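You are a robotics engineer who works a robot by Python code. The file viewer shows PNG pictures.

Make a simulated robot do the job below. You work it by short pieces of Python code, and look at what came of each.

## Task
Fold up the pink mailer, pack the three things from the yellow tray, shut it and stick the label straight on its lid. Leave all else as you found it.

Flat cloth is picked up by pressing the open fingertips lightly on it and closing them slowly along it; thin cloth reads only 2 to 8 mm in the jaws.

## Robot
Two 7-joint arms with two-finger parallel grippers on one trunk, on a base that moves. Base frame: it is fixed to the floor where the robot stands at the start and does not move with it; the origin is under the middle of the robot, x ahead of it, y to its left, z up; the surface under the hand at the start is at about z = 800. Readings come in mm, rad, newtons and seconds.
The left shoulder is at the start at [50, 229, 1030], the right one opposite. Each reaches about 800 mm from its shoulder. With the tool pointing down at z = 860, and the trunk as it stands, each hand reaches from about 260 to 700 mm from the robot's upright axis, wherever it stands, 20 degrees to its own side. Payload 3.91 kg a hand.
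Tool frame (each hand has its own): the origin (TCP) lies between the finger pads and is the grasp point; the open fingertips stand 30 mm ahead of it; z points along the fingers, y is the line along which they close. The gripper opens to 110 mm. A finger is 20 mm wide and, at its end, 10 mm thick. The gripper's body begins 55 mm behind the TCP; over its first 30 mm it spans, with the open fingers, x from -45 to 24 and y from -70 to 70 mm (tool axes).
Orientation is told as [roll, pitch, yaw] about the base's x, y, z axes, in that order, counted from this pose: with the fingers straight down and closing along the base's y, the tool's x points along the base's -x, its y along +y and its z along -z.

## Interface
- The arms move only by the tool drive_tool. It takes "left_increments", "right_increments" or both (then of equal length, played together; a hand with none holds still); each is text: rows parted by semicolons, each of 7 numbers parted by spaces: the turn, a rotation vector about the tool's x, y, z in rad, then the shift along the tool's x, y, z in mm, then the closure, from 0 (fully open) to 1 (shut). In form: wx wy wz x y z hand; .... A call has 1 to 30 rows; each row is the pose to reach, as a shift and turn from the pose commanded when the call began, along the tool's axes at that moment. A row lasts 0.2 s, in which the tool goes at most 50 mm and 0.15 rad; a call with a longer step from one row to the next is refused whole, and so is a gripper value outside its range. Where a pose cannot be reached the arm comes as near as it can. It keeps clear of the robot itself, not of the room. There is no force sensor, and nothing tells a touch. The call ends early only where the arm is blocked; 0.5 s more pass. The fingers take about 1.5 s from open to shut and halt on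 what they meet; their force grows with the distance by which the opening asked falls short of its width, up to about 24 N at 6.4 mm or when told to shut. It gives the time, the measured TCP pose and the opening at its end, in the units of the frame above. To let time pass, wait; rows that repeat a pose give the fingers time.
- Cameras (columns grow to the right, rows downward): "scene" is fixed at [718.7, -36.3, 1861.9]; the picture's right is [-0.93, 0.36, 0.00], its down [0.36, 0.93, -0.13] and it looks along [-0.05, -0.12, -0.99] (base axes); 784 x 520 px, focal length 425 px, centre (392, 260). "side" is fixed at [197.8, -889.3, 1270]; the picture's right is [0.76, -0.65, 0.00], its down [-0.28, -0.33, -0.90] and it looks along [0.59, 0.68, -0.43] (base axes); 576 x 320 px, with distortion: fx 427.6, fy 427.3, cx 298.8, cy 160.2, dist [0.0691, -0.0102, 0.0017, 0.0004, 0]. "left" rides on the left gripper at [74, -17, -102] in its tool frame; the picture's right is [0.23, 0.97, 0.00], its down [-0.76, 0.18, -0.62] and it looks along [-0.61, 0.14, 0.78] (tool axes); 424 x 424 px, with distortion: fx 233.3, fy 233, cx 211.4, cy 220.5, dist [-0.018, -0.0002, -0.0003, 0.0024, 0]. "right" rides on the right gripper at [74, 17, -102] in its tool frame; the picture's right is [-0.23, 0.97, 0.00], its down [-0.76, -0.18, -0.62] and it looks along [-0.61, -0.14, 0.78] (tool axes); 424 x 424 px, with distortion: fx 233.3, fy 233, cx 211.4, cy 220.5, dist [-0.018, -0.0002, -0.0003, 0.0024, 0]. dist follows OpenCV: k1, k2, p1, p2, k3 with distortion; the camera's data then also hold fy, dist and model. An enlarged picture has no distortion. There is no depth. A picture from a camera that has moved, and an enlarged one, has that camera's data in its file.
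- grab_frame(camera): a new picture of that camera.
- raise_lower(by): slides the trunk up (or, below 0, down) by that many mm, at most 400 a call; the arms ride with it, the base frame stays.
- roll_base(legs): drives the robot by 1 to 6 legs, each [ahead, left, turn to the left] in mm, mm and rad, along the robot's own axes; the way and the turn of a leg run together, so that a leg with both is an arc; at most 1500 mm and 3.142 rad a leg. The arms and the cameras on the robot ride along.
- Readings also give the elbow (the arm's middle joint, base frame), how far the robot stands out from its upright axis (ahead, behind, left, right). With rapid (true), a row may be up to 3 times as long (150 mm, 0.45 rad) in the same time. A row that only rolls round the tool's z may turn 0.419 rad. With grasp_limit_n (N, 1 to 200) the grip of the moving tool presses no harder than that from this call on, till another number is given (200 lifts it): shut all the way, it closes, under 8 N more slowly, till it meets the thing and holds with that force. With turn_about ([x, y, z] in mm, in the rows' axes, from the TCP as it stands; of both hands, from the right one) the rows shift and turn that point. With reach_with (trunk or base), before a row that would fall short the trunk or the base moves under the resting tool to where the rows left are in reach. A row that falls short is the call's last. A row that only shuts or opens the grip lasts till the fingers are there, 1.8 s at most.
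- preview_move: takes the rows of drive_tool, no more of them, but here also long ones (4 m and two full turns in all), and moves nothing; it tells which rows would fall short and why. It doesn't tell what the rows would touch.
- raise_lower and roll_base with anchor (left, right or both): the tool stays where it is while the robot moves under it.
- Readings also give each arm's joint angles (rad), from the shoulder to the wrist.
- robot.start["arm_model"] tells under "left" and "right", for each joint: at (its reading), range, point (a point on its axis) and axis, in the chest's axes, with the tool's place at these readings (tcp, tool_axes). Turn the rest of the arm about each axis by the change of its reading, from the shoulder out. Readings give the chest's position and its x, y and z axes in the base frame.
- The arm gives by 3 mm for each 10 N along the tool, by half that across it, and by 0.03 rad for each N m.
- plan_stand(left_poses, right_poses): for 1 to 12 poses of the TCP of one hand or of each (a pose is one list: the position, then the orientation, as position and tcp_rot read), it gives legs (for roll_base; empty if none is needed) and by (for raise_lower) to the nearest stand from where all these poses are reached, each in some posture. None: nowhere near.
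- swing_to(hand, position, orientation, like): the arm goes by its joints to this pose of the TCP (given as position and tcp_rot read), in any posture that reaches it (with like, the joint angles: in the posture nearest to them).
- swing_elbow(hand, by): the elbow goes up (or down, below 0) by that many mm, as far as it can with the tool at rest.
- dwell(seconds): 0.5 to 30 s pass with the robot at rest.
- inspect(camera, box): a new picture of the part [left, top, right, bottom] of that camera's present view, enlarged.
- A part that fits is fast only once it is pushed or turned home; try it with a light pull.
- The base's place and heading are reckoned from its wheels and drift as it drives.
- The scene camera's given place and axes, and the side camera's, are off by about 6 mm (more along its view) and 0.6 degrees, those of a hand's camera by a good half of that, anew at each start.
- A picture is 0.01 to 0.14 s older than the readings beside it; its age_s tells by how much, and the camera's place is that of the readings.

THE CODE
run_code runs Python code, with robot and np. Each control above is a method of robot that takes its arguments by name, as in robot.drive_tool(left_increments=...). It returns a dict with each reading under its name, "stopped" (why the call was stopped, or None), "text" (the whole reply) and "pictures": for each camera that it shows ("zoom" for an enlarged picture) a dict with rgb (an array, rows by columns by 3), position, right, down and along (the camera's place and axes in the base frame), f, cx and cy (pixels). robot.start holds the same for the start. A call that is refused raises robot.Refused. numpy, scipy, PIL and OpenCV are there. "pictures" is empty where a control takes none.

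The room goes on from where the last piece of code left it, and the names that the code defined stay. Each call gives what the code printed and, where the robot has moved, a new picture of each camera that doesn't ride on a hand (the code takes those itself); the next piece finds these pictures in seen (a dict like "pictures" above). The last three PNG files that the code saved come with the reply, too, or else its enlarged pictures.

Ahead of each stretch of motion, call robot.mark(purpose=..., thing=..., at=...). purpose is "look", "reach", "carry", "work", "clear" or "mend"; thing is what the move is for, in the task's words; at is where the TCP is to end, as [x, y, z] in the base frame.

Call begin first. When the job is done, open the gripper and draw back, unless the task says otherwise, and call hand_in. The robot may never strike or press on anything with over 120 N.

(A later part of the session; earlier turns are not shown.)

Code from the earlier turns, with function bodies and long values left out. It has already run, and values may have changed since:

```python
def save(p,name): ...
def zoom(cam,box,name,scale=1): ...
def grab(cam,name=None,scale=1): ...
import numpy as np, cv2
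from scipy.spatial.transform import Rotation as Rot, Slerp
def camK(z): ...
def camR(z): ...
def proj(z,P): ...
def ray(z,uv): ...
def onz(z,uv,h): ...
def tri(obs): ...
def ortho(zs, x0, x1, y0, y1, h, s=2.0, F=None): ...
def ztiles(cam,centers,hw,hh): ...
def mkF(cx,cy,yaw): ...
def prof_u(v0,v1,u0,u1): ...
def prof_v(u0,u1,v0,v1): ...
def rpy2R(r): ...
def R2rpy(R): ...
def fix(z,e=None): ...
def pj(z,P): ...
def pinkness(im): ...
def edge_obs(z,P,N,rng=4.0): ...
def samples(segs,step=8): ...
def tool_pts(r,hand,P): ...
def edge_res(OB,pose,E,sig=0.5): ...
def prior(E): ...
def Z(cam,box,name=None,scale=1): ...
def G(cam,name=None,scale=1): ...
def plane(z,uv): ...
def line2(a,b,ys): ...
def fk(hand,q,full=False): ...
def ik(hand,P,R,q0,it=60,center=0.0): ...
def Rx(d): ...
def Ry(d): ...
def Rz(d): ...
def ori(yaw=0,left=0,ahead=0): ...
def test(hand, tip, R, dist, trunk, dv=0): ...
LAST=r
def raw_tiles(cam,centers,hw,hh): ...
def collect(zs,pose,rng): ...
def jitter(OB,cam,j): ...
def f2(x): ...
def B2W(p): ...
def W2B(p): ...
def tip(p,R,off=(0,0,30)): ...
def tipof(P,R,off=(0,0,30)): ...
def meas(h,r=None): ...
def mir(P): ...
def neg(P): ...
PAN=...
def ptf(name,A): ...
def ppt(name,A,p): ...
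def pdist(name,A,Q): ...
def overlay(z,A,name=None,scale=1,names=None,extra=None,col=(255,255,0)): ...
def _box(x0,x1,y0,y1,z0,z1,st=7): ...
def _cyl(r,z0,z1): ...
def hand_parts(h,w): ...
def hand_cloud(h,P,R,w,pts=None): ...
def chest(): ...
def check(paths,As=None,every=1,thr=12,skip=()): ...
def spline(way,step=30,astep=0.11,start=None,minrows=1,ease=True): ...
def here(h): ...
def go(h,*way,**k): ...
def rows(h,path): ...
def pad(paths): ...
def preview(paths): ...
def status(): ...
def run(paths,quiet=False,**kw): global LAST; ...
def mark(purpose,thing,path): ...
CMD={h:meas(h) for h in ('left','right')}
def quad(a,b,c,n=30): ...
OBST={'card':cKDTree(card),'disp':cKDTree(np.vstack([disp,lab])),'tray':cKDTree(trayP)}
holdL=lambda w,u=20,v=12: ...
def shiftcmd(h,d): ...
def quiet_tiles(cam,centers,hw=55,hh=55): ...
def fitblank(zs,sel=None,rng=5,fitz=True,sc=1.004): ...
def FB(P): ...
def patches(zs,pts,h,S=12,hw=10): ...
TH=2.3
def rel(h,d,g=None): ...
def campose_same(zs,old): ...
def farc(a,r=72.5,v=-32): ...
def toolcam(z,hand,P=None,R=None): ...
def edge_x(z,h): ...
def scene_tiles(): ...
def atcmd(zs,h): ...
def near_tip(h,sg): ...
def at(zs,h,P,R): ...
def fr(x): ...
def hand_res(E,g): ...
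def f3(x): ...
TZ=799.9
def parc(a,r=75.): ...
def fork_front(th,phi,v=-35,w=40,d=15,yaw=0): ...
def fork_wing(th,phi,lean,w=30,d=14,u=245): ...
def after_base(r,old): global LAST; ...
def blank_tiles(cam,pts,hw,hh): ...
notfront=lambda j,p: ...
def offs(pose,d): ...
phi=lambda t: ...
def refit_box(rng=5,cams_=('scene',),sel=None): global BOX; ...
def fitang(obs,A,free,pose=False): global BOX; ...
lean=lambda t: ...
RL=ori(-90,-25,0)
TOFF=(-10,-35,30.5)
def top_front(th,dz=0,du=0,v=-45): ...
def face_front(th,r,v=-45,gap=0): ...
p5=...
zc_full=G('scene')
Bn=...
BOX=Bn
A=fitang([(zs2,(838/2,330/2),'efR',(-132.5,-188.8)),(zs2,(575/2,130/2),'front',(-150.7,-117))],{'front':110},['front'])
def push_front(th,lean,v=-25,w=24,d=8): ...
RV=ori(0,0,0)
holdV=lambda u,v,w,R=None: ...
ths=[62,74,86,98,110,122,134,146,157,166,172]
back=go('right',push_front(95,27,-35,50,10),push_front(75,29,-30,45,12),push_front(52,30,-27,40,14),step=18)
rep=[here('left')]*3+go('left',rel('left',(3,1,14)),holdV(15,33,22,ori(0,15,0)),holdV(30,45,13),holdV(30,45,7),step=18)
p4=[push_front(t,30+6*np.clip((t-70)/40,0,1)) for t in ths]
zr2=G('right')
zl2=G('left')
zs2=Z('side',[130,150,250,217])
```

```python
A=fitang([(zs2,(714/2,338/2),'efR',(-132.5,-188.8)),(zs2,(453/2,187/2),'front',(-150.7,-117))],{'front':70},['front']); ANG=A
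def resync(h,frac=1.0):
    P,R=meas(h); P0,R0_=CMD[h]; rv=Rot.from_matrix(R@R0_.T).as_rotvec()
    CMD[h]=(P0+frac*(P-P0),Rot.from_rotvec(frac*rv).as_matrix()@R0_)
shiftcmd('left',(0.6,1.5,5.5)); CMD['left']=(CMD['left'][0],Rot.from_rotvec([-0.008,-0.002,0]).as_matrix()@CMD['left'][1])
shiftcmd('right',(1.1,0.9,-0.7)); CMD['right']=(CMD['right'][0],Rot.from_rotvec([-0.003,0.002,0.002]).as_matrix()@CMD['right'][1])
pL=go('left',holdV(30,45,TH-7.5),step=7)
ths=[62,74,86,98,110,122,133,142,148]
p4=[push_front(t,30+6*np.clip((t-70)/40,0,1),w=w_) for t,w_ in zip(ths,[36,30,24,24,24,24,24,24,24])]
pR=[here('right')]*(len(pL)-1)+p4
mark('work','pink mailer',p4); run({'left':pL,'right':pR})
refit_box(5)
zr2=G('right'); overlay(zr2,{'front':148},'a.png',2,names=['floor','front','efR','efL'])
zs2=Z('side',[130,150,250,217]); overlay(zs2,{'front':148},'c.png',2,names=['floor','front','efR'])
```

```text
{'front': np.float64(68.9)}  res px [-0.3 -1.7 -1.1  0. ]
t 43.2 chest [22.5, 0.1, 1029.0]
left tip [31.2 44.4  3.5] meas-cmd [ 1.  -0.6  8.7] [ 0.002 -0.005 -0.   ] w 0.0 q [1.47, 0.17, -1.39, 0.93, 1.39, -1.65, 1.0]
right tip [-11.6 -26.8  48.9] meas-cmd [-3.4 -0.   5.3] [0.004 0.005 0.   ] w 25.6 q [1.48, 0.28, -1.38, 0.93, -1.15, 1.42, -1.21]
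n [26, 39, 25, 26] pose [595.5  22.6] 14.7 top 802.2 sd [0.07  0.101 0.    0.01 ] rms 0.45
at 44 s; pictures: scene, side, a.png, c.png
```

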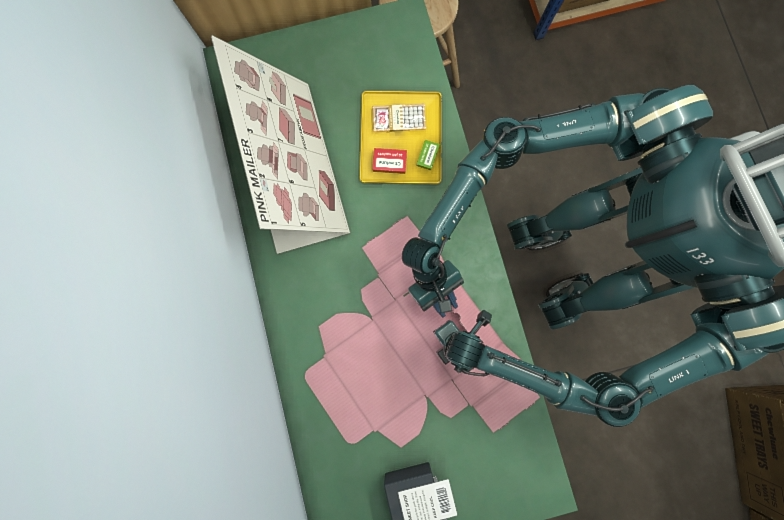

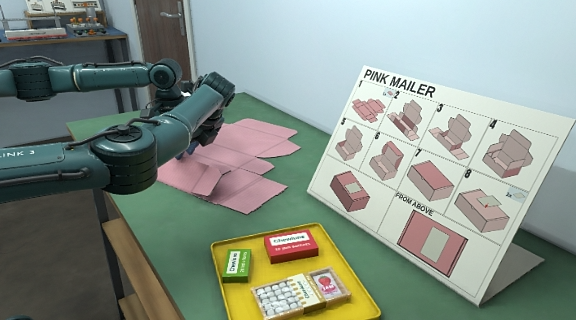

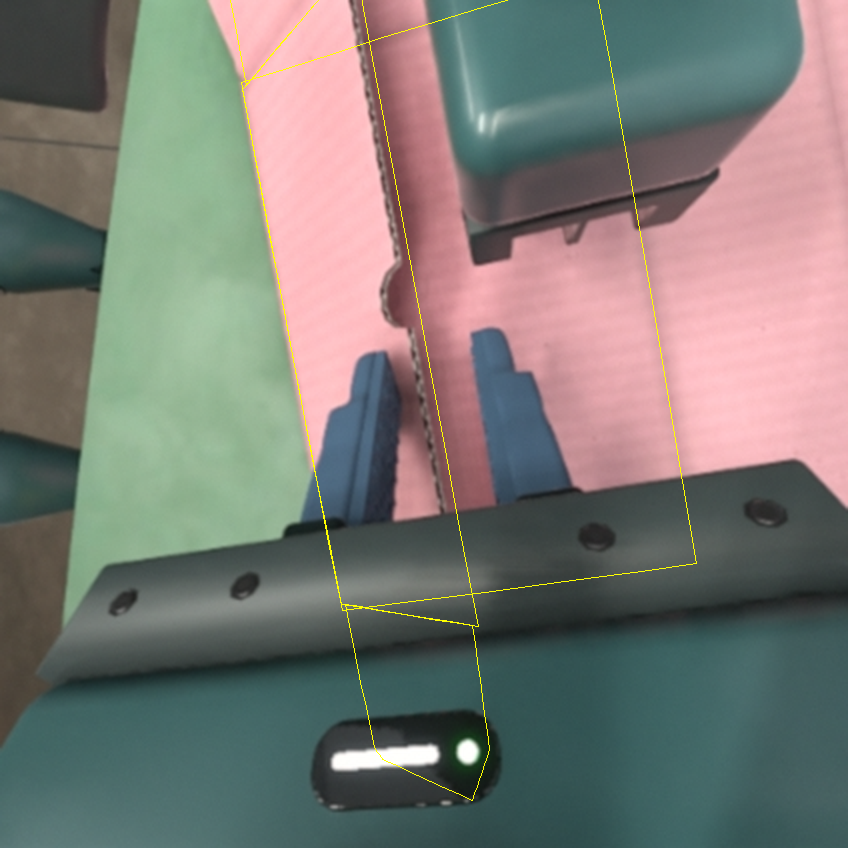

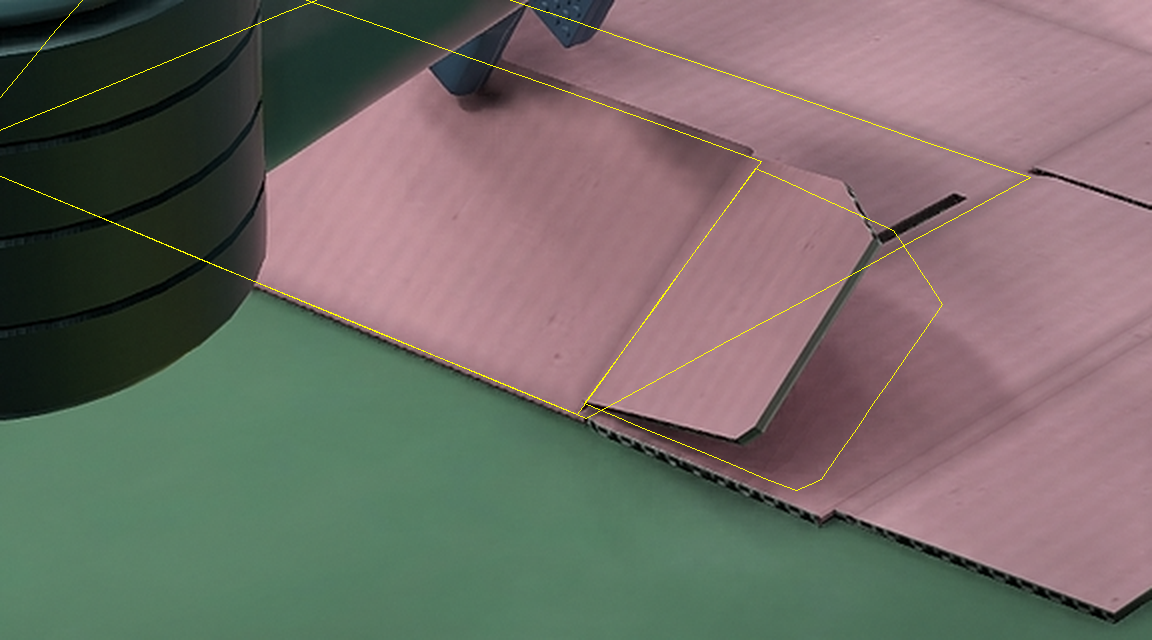

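```python
A=fitang([(zs2,(877/2,240/2),'efR',(-132.5,-188.8)),(zs2,(752/2,150/2),'front',(-150.7,-117)),(zs2,(760/2,430/2),'efR',(-83.5,-188.8))],{'front':140},['front','efR'])
p6=[push_front(t,30+6*np.clip((t-70)/40,0,1),w=w_,d=d_) for t,w_,d_ in ((138,24,8),(122,28,8),(104,34,9),(86,40,11),(70,44,12))]
mark('work','pink mailer',p6); run({'right':p6})
zr2=G('right'); overlay(zr2,{'front':84},'a.png',2,names=['floor','front','efR','efL'])
zs2=Z('side',[130,150,250,217]); overlay(zs2,{'front':84},'c.png',2,names=['floor','front','efR'])
zc2=Z('scene',[420,225,560,415]); overlay(zc2,{'front':84},'b.png',1.5,names=['floor','front','efR','efL'])
```

```text
{'front': np.float64(144.0), 'efR': np.float64(-18.0)}  res px [ 0.2  1.3 -0.5 -0.3 -0.3 -1. ]
t 45.8 chest [22.8, -0.1, 1029.6]
left tip [31.1 44.4  3.5] meas-cmd [ 1.1 -0.7  8.7] [0.001 0.    0.001] w 0.0 q [1.47, 0.17, -1.39, 0.94, 1.39, -1.65, 1.0]
right tip [-80.5 -21.   66.5] meas-cmd [ 0.4 -0.6  0.7] [ 0.    -0.004 -0.002] w 44.5 q [1.53, 0.47, -1.42, 1.42, -1.22, 1.36, -0.9]
at 46 s; pictures: scene, side, a.png, c.png, b.png
```

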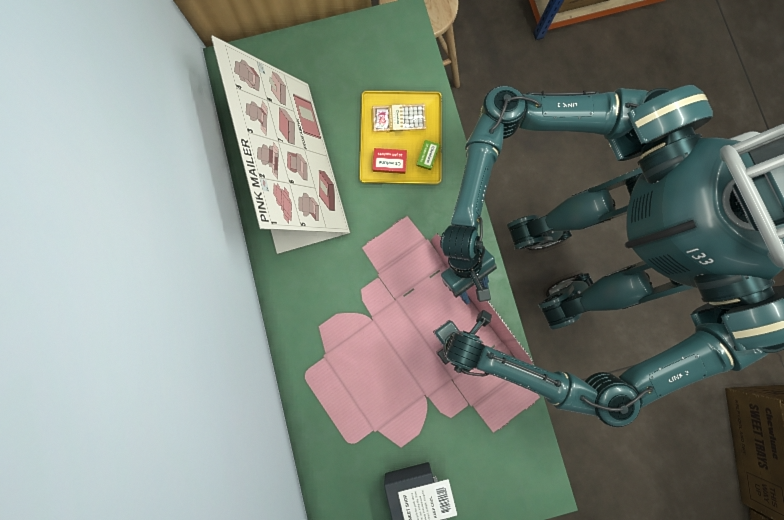

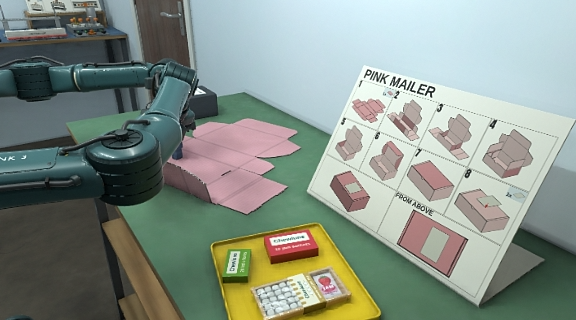

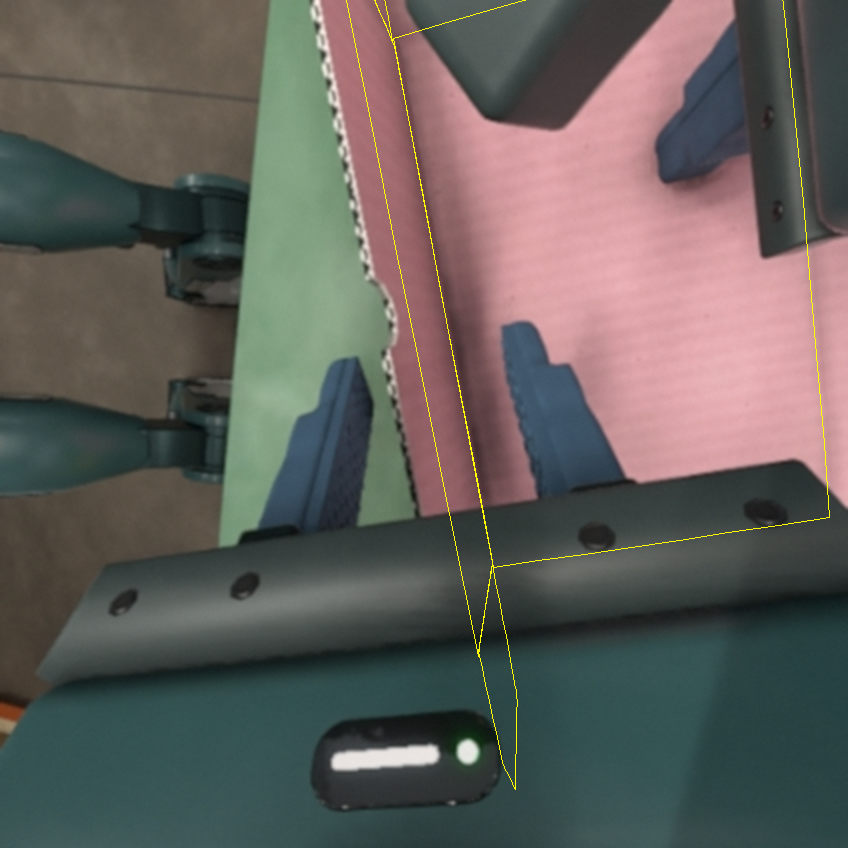

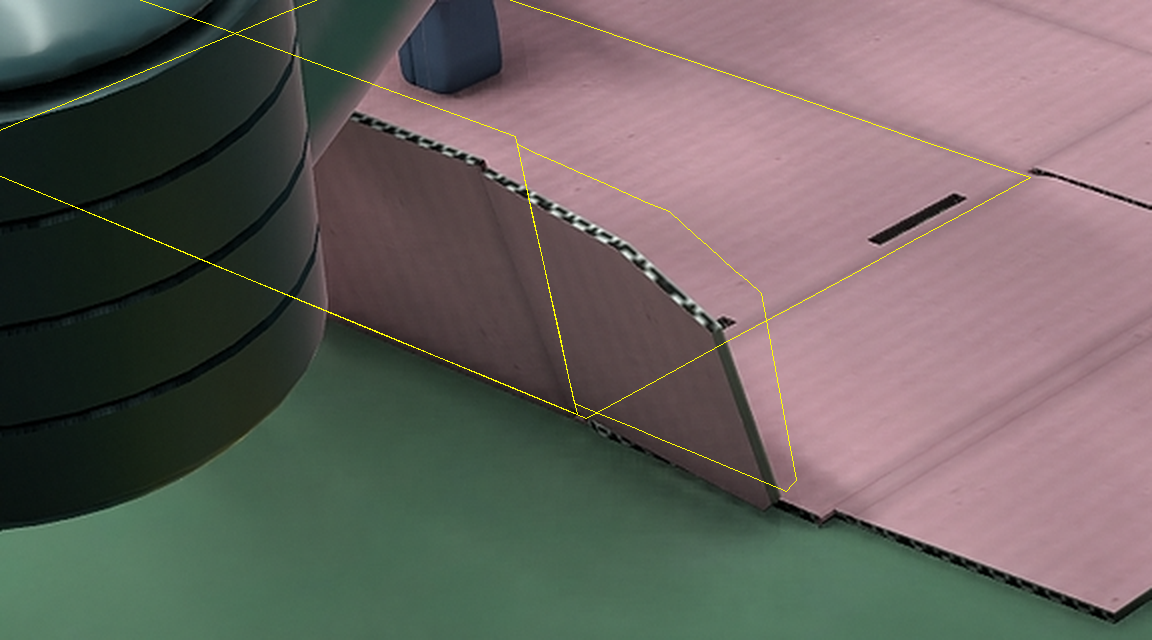

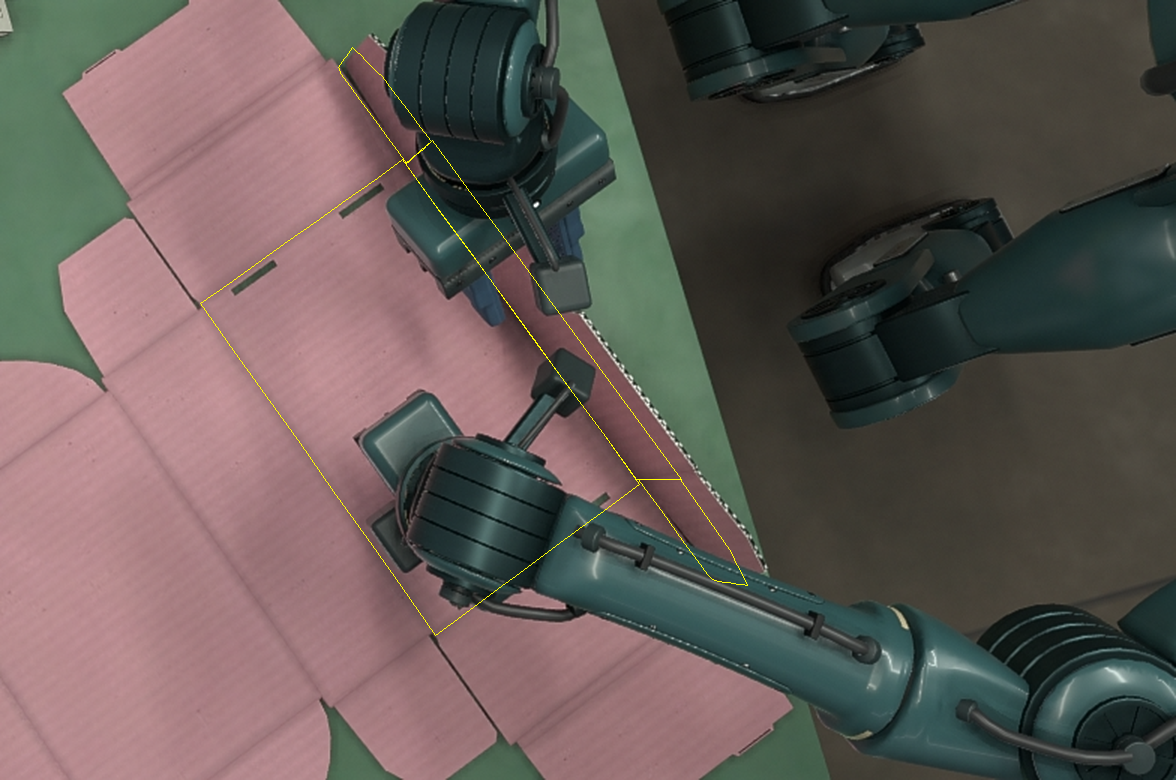

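```python
ANG=fitang([(zs2,(719/2,329/2),'efR',(-132.5,-188.8)),(zs2,(484/2,162/2),'front',(-150.7,-117)),(zs2,(775/2,502/2),'efR',(-83.5,-188.8))],{'front':76},['front','efR'])
r_=robot.grab_frame(camera='scene'); print(r_['text'][:200])
zs3=Z('side',[130,150,250,217]); overlay(zs3,ANG,'c.png',2,names=['floor','front','efR'])
```

```text
{'front': np.float64(76.4), 'efR': np.float64(-4.8)}  res px [-1.1 -0.2 -0.7 -1.3 -0.3 -1.6]
taken
at 46 s; pictures: c.png
```

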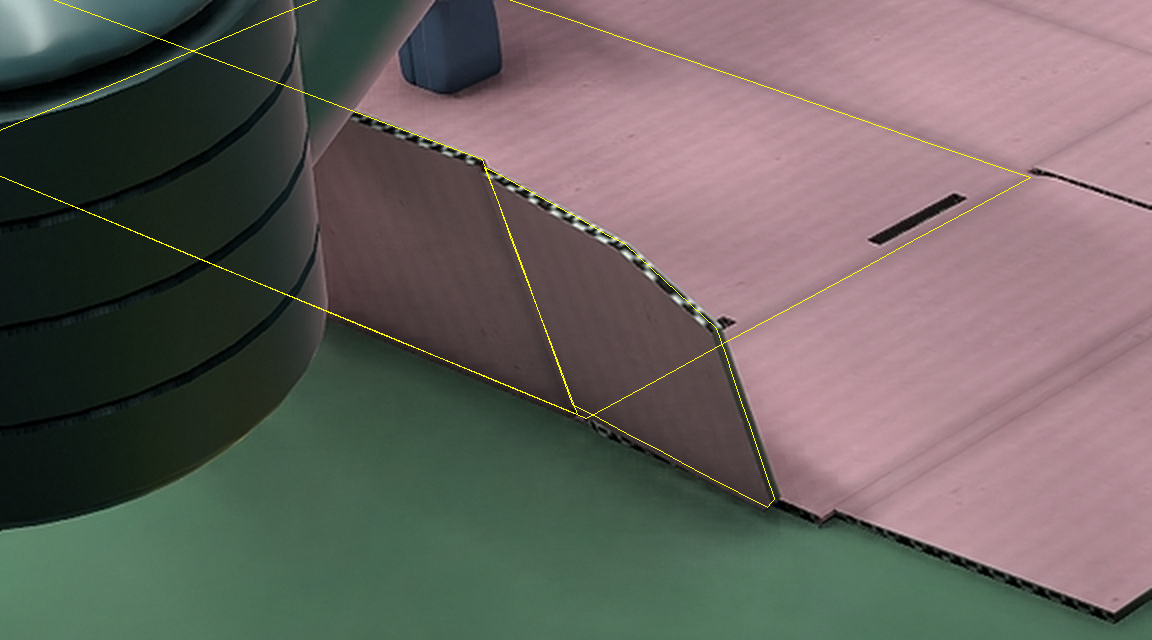

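```python
ANG={'front':76.4,'efR':-4.8,'efL':-4.8}
def lowest(R,w=0):
    C=np.array([[x,y*(w/2+10),30.5] for x in (-10,10) for y in (-1,1)]); return C[np.argmin((C@R.T)[:,2])] if abs(R[2,2])<.9999 else np.array([0,0,30.5])
def onfloor(u,v,w,R):
    c=lowest(R); return (*tip(np.array([u,v,w])+[(R@c-R@[0,0,30.5])[0],(R@c-R@[0,0,30.5])[1],0],R,c),1.0)
def mind(h,pose,A,names,parts=None):
    cl=hand_cloud(h,pose[0],pose[1],110*(1-pose[2])); o=1e9
    for k,(p,r) in cl.items():
        if parts and k not in parts: continue
        Q=W2B(p)
        for n in names: o=min(o,(pdist(n,A,Q)-r).min())
    return o
res=[]
for yaw in (0,-20,20):
  for lean in (40,48,55):
    for ahead in (0,-10,-20,-28):
        R=ori(yaw,-lean,ahead); pose=onfloor(-25,-35,TH,R)
        dfront=mind('right',pose,ANG,['front','efR']); dflat=mind('right',pose,ANG,['floor','outR','inR'],['body','cam','wrist'])
        th=95
        while th<150 and mind('right',pose,{'back':th,'lid':10},['back','lid','tuck','wingR','ebR'])>6: th+=2.5
        res.append((th,yaw,lean,ahead,round(dfront),round(dflat)))
for r_ in sorted(res,reverse=True): 
    if r_[4]>2 and r_[5]>4: print(r_)
```

```text
(122.5, 0, 40, -28, 7, 22)
(115.0, 20, 48, -20, 5, 18)
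(115.0, 20, 40, -20, 7, 31)
(115.0, 0, 48, -20, 8, 13)
(115.0, 0, 40, -20, 17, 25)
(115.0, -20, 48, -20, 6, 12)
(115.0, -20, 40, -20, 3, 24)
(107.5, 20, 48, -10, 8, 18)
(107.5, 0, 48, -10, 21, 16)
(107.5, -20, 48, -10, 9, 16)
(105.0, 20, 40, -10, 18, 31)
(105.0, 0, 55, 0, 16, 6)
(105.0, 0, 40, -10, 29, 29)
(105.0, -20, 55, 0, 12, 5)
(105.0, -20, 40, -10, 10, 30)
(100.0, 20, 48, 0, 10, 17)
(100.0, 0, 48, 0, 25, 19)
(100.0, -20, 48, 0, 14, 17)
(95, 20, 40, 0, 22, 31)
(95, 0, 40, 0, 34, 32)
(95, -20, 40, 0, 17, 31)
at 46 s; pictures: none, as the robot has not moved
```

```python
res=[]
for v in (-35,-65):
 for yaw in (0,12,-12):
  for lean in (34,40,46):
    for ahead in (-24,-28,-32):
        R=ori(yaw,-lean,ahead); pose=onfloor(-25,v,TH,R)
        dfront=mind('right',pose,ANG,['front','efR'])
        if dfront<3: continue
        th=110
        while th<150 and mind('right',pose,{'back':th,'lid':10},['back','lid','tuck','wingR','ebR'])>6: th+=2.5
        res.append((th,v,yaw,lean,ahead,round(dfront)))
print(sorted(res,reverse=True)[:8])
def pinch_front(depth=40,w=0,v=-35,th=None,dn=0):
    th=ANG['front'] if th is None else th
    R=ori(-90,0,-(90-th)); return (*tip(ppt('front',{'front':th},(-150.7+depth,v,dn)),R),1-w/110)
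pR=go('right',pinch_front(22,34),pinch_front(40,22),step=14)
RS=ori(0,52,0)
pL=go('left',holdV(30,52,25),holdV(25,100,75,ori(-5,15,0)),(np.array([615.,215,935]),ori(0,35,0),1.0),step=35)
check({'left':pL,'right':[here('right')]*3+pR},thr=14)
```

```text
[(125.0, -65, 0, 46, -28, 7), (125.0, -65, -12, 46, -32, 4), (122.5, -35, 0, 40, -28, 7), (122.5, -35, 0, 34, -28, 6), (122.5, -65, 12, 46, -24, 5), (122.5, -65, 0, 46, -24, 13), (122.5, -65, 0, 40, -28, 7), (122.5, -65, 0, 34, -28, 6)]
reach {'left': (np.float64(0.35), 'j6', 0), 'right': (np.float64(0.64), 'j6', 8)}
close: {'right fing front': (8.3, 0)}
at 46 s; pictures: none, as the robot has not moved
```

```python
pR=[here('right')]*3+pR+[pinch_front(40,10),pinch_front(40,0),pinch_front(40,0)]
mark('reach','pink mailer',pR); run({'left':pL,'right':pR})
G('right','a.png',2)
```

```text
t 50.1 chest [22.9, 0.8, 1030.4]
left tip [ 64.1 164.3 109. ] meas-cmd [ 0.7 -0.2 -1.5] [-0.001 -0.     0.004] w 0.0 q [1.43, 0.62, -1.04, 1.01, 1.81, -1.65, 0.43]
right tip [-83.1 -34.7  35.2] meas-cmd [0.9 0.3 0.3] [ 0.001 -0.005  0.001] w 2.9 q [1.69, 0.39, -1.66, 1.67, -1.68, 1.39, -0.53]
at 50 s; pictures: scene, side, a.png
```

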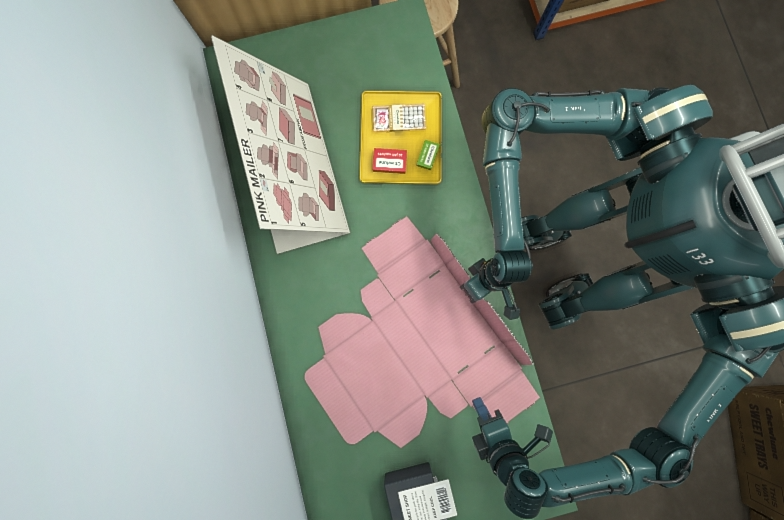

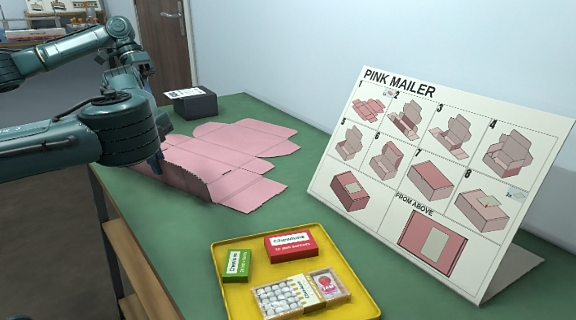

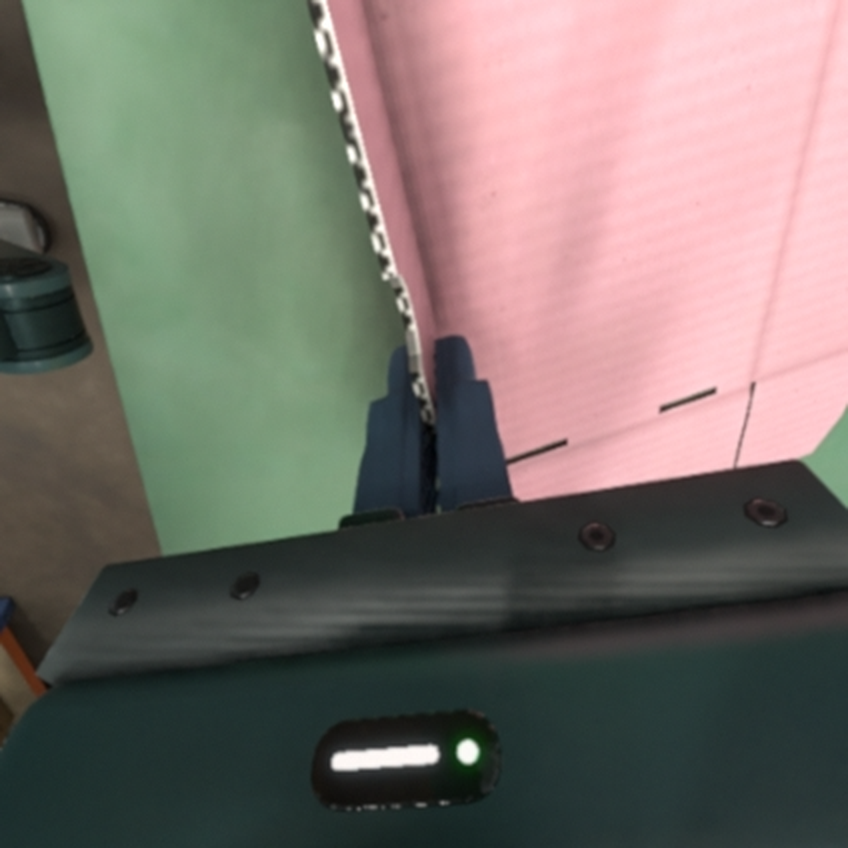

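```python
refit_box(4); BOXG=list(BOX)
Pg,Rg=CMD['right']; GR=(W2B(Pg),Rz(BOX[2]).T@Rg)
old=LAST; robot.mark(purpose='reach',thing='pink mailer',at=CMD['right'][0].round(1).tolist())
r=robot.roll_base(legs=[[97,0,0]],anchor='right'); LAST=r
print(r['robot x, y, heading'],r['chest position'],r['stopped'],r['clock'])
print('right moved',meas('right')[0]-meas('right',old)[0],'left',meas('left')[0]-meas('left',old)[0])
CMD['left']=(CMD['left'][0]+[r['chest position'][0]-23.2,0,0],CMD['left'][1]); status()
refit_box(5)
```

```text
n [26, 39, 28, 24] pose [596.3  22.9] 14.82 top 802.2 sd [0.07  0.102 0.    0.01 ] rms 0.42
[117.4, 1.1, 0.002] [121.3, -0.5, 1028.9] None 52.7
right moved [-0.5  0.2  0.3] left [96.2 -1.1 -1. ]
left tip [156.2 138.4 108. ] meas-cmd [-1.4 -0.8 -2.5] [-0.001 -0.     0.004] w 0.0 q [1.44, 0.62, -1.04, 1.01, 1.81, -1.65, 0.43]
right tip [-84.5 -34.3  35.5] meas-cmd [0.5 0.6 0.6] [ 0.001 -0.005 -0.001] w 2.9 q [1.73, 0.45, -1.67, 2.04, -1.69, 1.42, -0.22]
n [26, 39, 28, 32] pose [595.8  23.1] 14.79 top 802.2 sd [0.07  0.097 0.    0.01 ] rms 0.48
at 53 s; pictures: scene, side, 343_zoom.png, 344_zoom.png, 345_zoom.png
```

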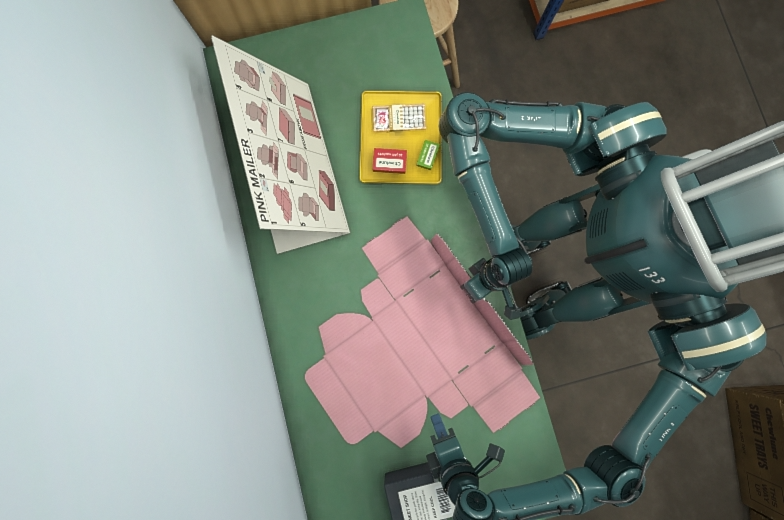

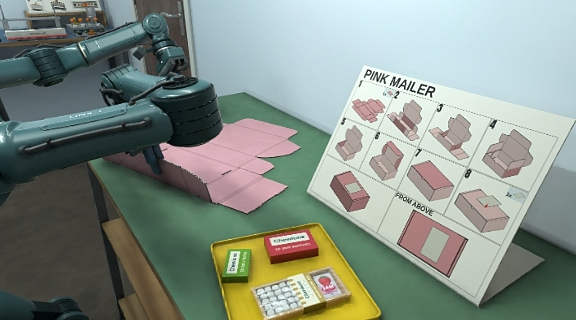

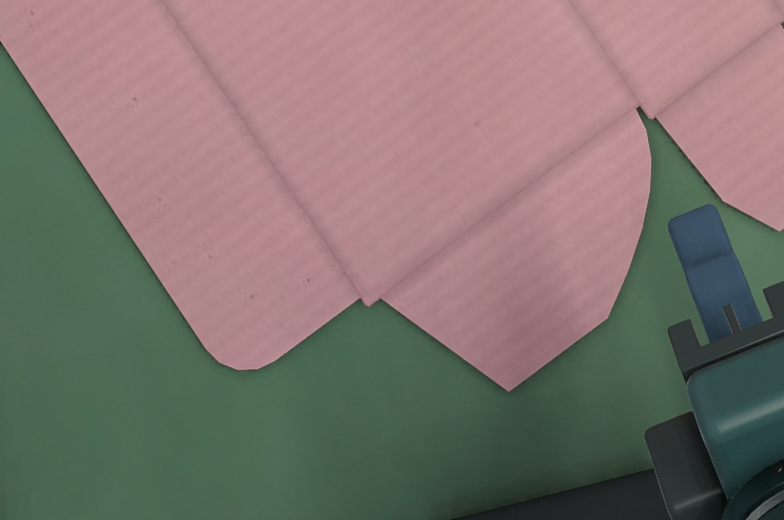

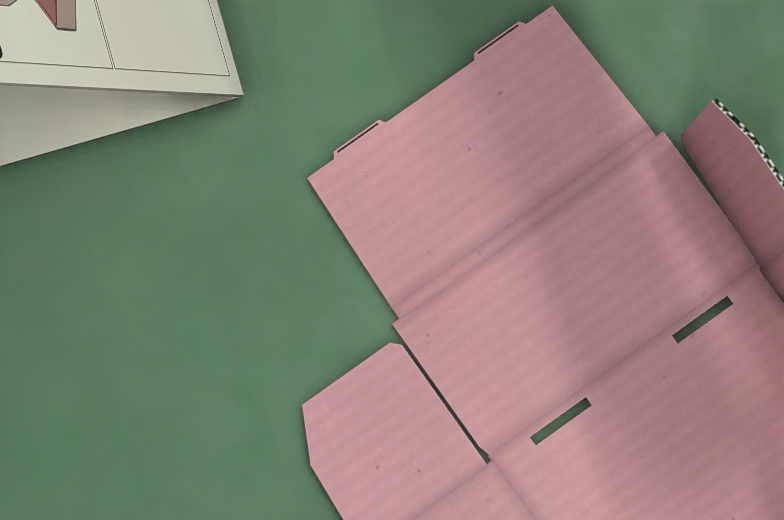

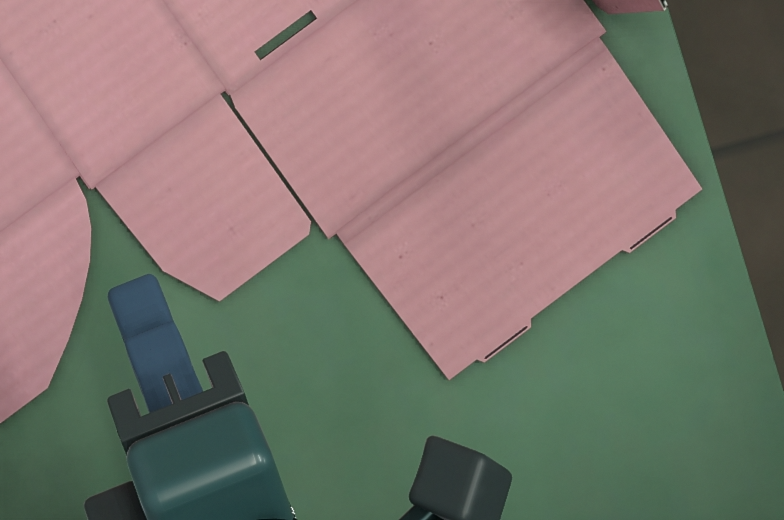

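```python
shiftcmd('left',(-0.5,-0.4,-1.8)); 
BOXG=list(BOX)
GRp=W2B(CMD['right'][0]); GRr=Rz(BOX[2]).T@CMD['right'][1]
def carried(B,roll=0,lift=0,piv=(0,-274.3,0),Gp=None,Gr=None,g=1.0):
    Gp=GRp if Gp is None else Gp; Gr=GRr if Gr is None else Gr
    p=Rx(roll)@(Gp-piv)+piv+[0,0,lift]
    return (Rz(B[2])@p+[B[0],B[1],TZ],Rz(B[2])@Rx(roll)@Gr,g)
B1=[575.,10.,0.]
mid=[(a+b)/2 for a,b in zip(BOX,B1)]
pR=go('right',carried(mid,1.0,0.5),carried(B1,4,0.3),carried(B1,9,0),step=12,astep=0.05)
BOX=list(B1); RS=ori(0,52,0)
pL=go('left',(*tip((175,205,75),ori(0,47,0)),1.0),(*tip((188,192,16),RS),1.0),step=16,astep=0.05)
pL=[here('left')]*max(0,len(pR)-len(pL)+1)+pL
check({'left':pL,'right':pR},thr=25,skip=('right fing',)); preview({'left':pL,'right':pR})
```

```text
reach {'left': (np.float64(0.01), 'j4', 9), 'right': (np.float64(0.33), 'j4', 8), 'left short': [(9, 3, 0.0)]}
close: {'left fing table': (8.1, 9), 'left body table': (19.5, 9), 'left body disp': (0.8, 8), 'left wrist disp': (21.1, 9)}
left hand would fall short: row 10 (row 10: the arm is stretched; short by 11.0 mm and 0.017 rad; the last pose is in reach with the trunk moved by -50.0 mm; with reach_with the robot looks for a place from which the rows are in reach)
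at 53 s; pictures: scene, side
```

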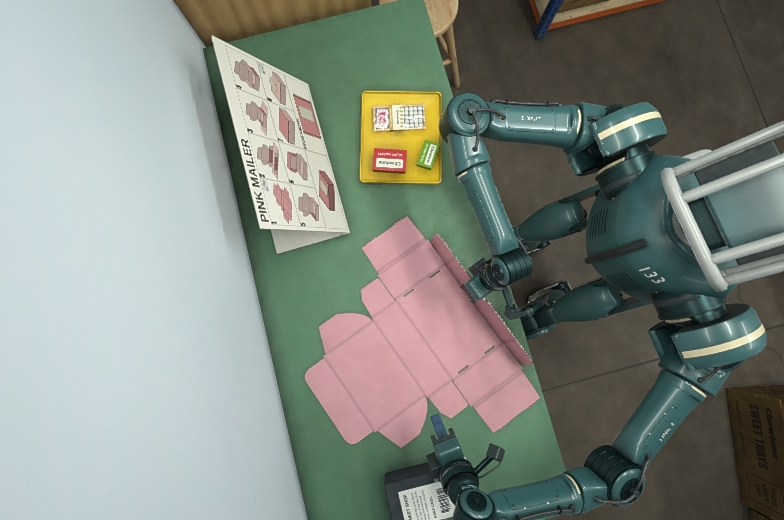

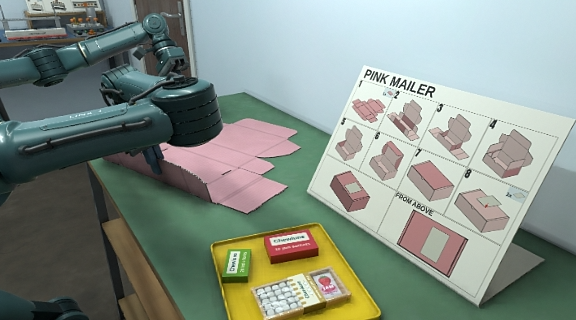

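```python
def inside(name,q,m=0.0):
    V=np.array(PAN[name][3],float); E=np.roll(V,-1,0)-V; d=q[:,None,:2]-V[None]
    cr=(E[None,:,0]*d[...,1]-E[None,:,1]*d[...,0])/np.linalg.norm(E,axis=1)
    return (cr>=-m).all(1)|(cr<=m).all(1)
_STICK=np.vstack([_box(-10,10,-10,10,3,30.5,1.0),_box(-10,10,-15,15,-55,3,1.5)])
def touch(name,A,flat,R,side=-1,gap=0.0,cloud=None,g=1.0,off=(0,0,30.5)):
    """closed fingers with their tip over the panel's flat point, just touching its outer (-1) or inner (+1) face"""
    Rp,t=ptf(name,A); C=(_STICK if cloud is None else cloud)-np.array(off); q=C@R.T@Rp+[flat[0],flat[1],0]
    m=inside(name,q); n=(-side*q[m,2]).max()
    p=Rp@np.array([flat[0],flat[1],side*(TH/2+n+gap)])+t
    return (*tip(p,R,off),g)
B1=[545.,2.,0.]
BOX=list(BOXG); mid=[(a+b)/2 for a,b in zip(BOX,B1)]
pR=go('right',carried(mid,1.0,0.5),carried(B1,4,0.3),carried(B1,9,0),step=14,astep=0.05)
BOX=list(B1); RS=ori(0,52,-8)
pL=go('left',(*tip((185,195,70),ori(0,47,-5)),1.0),(*tip((188,184,16),RS),1.0),step=16,astep=0.05)
pL=[here('left')]*max(0,len(pR)-len(pL)+1)+pL
check({'left':pL,'right':pR},thr=25,skip=('right fing',)); preview({'left':pL,'right':pR})
RHR=ori(0,-46,-28); holdR=lambda w,u=-25,v=-55:onfloor(u,v,w,RHR)
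def Rsweep(t): return ori(0,52+10*np.clip((t-60)/60,0,1),-8-10*np.sin(np.radians(min(t,90)))*0)
ths=[20,30,42,54,66,78,90,102,114,124,132]
sw=[touch('wingL',{'back':t},(190,140),Rsweep(t)) for t in ths]
for t,p in zip(ths,sw): print(t,tipof(p[0],p[1]).round(0),end='; ')
print(); check({'left':sw,'right':[holdR(TH)]},[{**ANG,'back':t-8*min(1,t/40),'lid':10*min(1,t/40),'wingL':10} for t in ths],thr=15,skip=('right fing floor','right fing table'))
```

```text
reach {'left': (np.float64(0.38), 'j6', 0), 'right': (np.float64(0.22), 'j4', 7)}
close: {'left fing table': (6.8, 9), 'left fing wingL': (22.2, 9), 'left body table': (16.1, 9), 'left body disp': (1.8, 8), 'left wrist disp': (22.8, 9)}
every row is in reach
20 [197. 140.   2.]; 30 [195. 140.  24.]; 42 [188. 140.  48.]; 54 [175. 140.  70.]; 66 [152. 140.  92.]; 78 [124. 140. 108.]; 90 [ 93. 140. 115.]; 102 [ 64. 140. 115.]; 114 [ 42. 140. 111.]; 124 [ 24. 140. 104.]; 132 [ 10. 140.  96.]; 
reach {'left': (np.float64(0.61), 'j4', 10), 'right': (np.float64(0.22), 'j4', 0)}
close: {'left fing table': (-6.9, 0), 'left fing wingL': (-1.1, 7), 'left body table': (2.4, 0), 'left body wingL': (4.7, 3), 'left wrist disp': (11.2, 0), 'right body front': (7.1, 0), 'right body lid': (9.6, 10), 'right body wingR': (0.0, 10), 'right body efR': (4.8, 10), 'right body outR': (12.8, 0), 'right wrist wingR': (3.5, 10), 'right arm wingR': (13.5, 10)}
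at 53 s; pictures: scene, side
```

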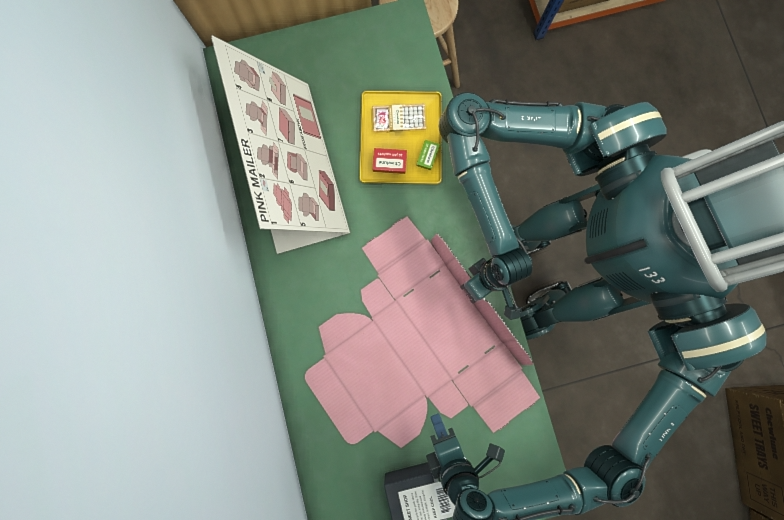

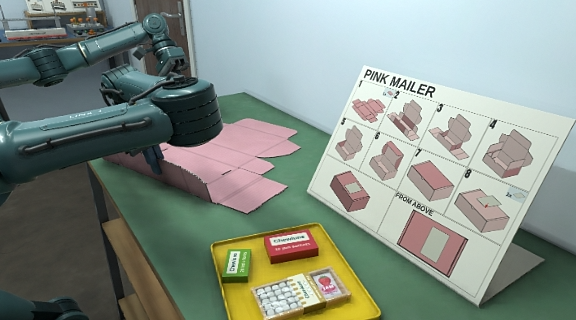

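```python
B1=[542.,-2.,0.]
BOX=list(BOXG); mid=[(a+b)/2 for a,b in zip(BOX,B1)]
pR=go('right',carried(mid,1.0,0.5),carried(B1,4,0.3),carried(B1,9,0),step=14,astep=0.05)
BOX=list(B1); RS=ori(0,50,-16)
pL=go('left',(*tip((180,186,70),ori(0,44,-12)),1.0),(*tip((187,180,17),RS),1.0),step=16,astep=0.05)
pL=[here('left')]*max(0,len(pR)-len(pL)+1)+pL
check({'left':pL,'right':pR},thr=25,skip=('right fing',))
# the tipped blank against the left hand
def tipped_clear(h,path,roll,names,piv=np.array([0,-274.3,0]),A=None):
    o={}
    for P,R,g in path:
        for k,(p,r) in hand_cloud(h,P,R,110*(1-g)).items():
            Q=(W2B(p)-piv)@Rx(roll)+piv
            for n in names: o[k+' '+n]=min(o.get(k+' '+n,1e9),round(float((pdist(n,A or ANG,Q)-r).min()),1))
    print({k:v for k,v in o.items() if v<25})
tipped_clear('left',pL[-5:],9,['ebL','inL','outL','wingL']); tipped_clear('left',pL[-7:-3],5,['ebL','inL','outL','wingL'])
```

```text
reach {'left': (np.float64(0.4), 'j6', 0), 'right': (np.float64(0.21), 'j4', 9)}
close: {'left fing table': (6.9, 9), 'left fing wingL': (21.0, 9), 'left body table': (17.3, 9), 'left body disp': (14.1, 9)}
{'fing wingL': 19.3, 'cam inL': -5.2}
{}
at 53 s; pictures: none, as the robot has not moved
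```

```python
piv=np.array([0,-274.3,0]); res=[]
for yaw in (0,12,24):
  for lean in (46,50,54):
    for ahead in (-6,-12,-18):
        R=ori(yaw,lean,ahead); o=[1e9,1e9,1e9]
        for tp in ((190,180,18),(190,145,16)):
            P,Rw=tip(tp,R)
            for k,(p,r) in hand_cloud('left',P,Rw,0).items():
                Q=(W2B(p)-piv)@Rx(9)+piv
                if k!='fing': o[0]=min(o[0],min((pdist(n,ANG,Q)-r).min() for n in ('ebL','inL','outL','wingL'))); o[2]=min(o[2],(W2B(p)[:,2]-r).min())
                o[1]=min(o[1],(OBST['disp'].query(p)[0]-r).min())
        res.append((round(min(o),1),yaw,lean,ahead,np.round(o).tolist()))
for r_ in sorted(res,reverse=True)[:8]: print(r_)
```

```text
(np.float64(21.4), 24, 46, -12, [27.0, 21.0, 26.0])
(np.float64(20.4), 24, 46, -18, [20.0, 26.0, 26.0])
(np.float64(17.6), 24, 46, -6, [23.0, 18.0, 27.0])
(np.float64(16.6), 24, 50, -18, [17.0, 22.0, 19.0])
(np.float64(16.3), 24, 50, -12, [29.0, 16.0, 19.0])
(np.float64(16.1), 12, 50, -6, [26.0, 16.0, 21.0])
(np.float64(15.9), 12, 50, -12, [16.0, 16.0, 20.0])
(np.float64(14.4), 12, 46, -12, [21.0, 14.0, 27.0])
at 53 s; pictures: none, as the robot has not moved
```

```python
RS=ori(12,50,-6)
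pL=go('left',(*tip((182,186,72),ori(7,44,-6)),1.0),(*tip((190,180,18),RS),1.0),step=16,astep=0.05)
pL=[here('left')]*max(0,len(pR)-len(pL)+1)+pL
check({'left':pL,'right':pR},thr=20,skip=('right fing',)); tipped_clear('left',pL[-5:],9,['ebL','inL','outL','wingL'])
mark('carry','pink mailer',pR); run({'left':pL,'right':pR})
def overlay_t(z,A,name,scale,roll,piv=np.array([0,-274.3,0]),names=None):
    ex=[]
    for n in names or PAN:
        P=B2W((ppt(n,A,PAN[n][3])-piv)@Rx(roll).T+piv); ex.append(np.vstack([P,P[:1]]))
    return overlay(z,A,name,scale,names=[],extra=ex)
zl=G('left'); overlay_t(zl,ANG,'a.png',2,9)
zs=Z('side',[100,90,330,218]); overlay_t(zs,ANG,'b.png',2,9)
zc=Z('scene',[300,190,560,450]); overlay_t(zc,ANG,'c.png',1.5,9)
```

```text
reach {'left': (np.float64(0.39), 'j6', 0), 'right': (np.float64(0.21), 'j4', 8)}
close: {'left fing table': (9.8, 8), 'left body disp': (10.6, 7)}
{'fing wingL': 18.6}
t 55.0 chest [121.5, -0.5, 1028.9]
left tip [188.6 179.1  17.6] meas-cmd [-1.4 -0.8 -0.5] [-0.004  0.001  0.002] w 0.0 q [1.17, 0.6, -0.93, 0.94, 1.91, -1.42, 0.35]
right tip [-84.5 -43.7  73.1] meas-cmd [ 0.1 -0.1  1.3] [ 0.003 -0.003  0.002] w 2.7 q [1.77, 0.57, -1.54, 2.31, -1.62, 1.44, 0.21]
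at 55 s; pictures: scene, side, a.png, b.png, c.png
```

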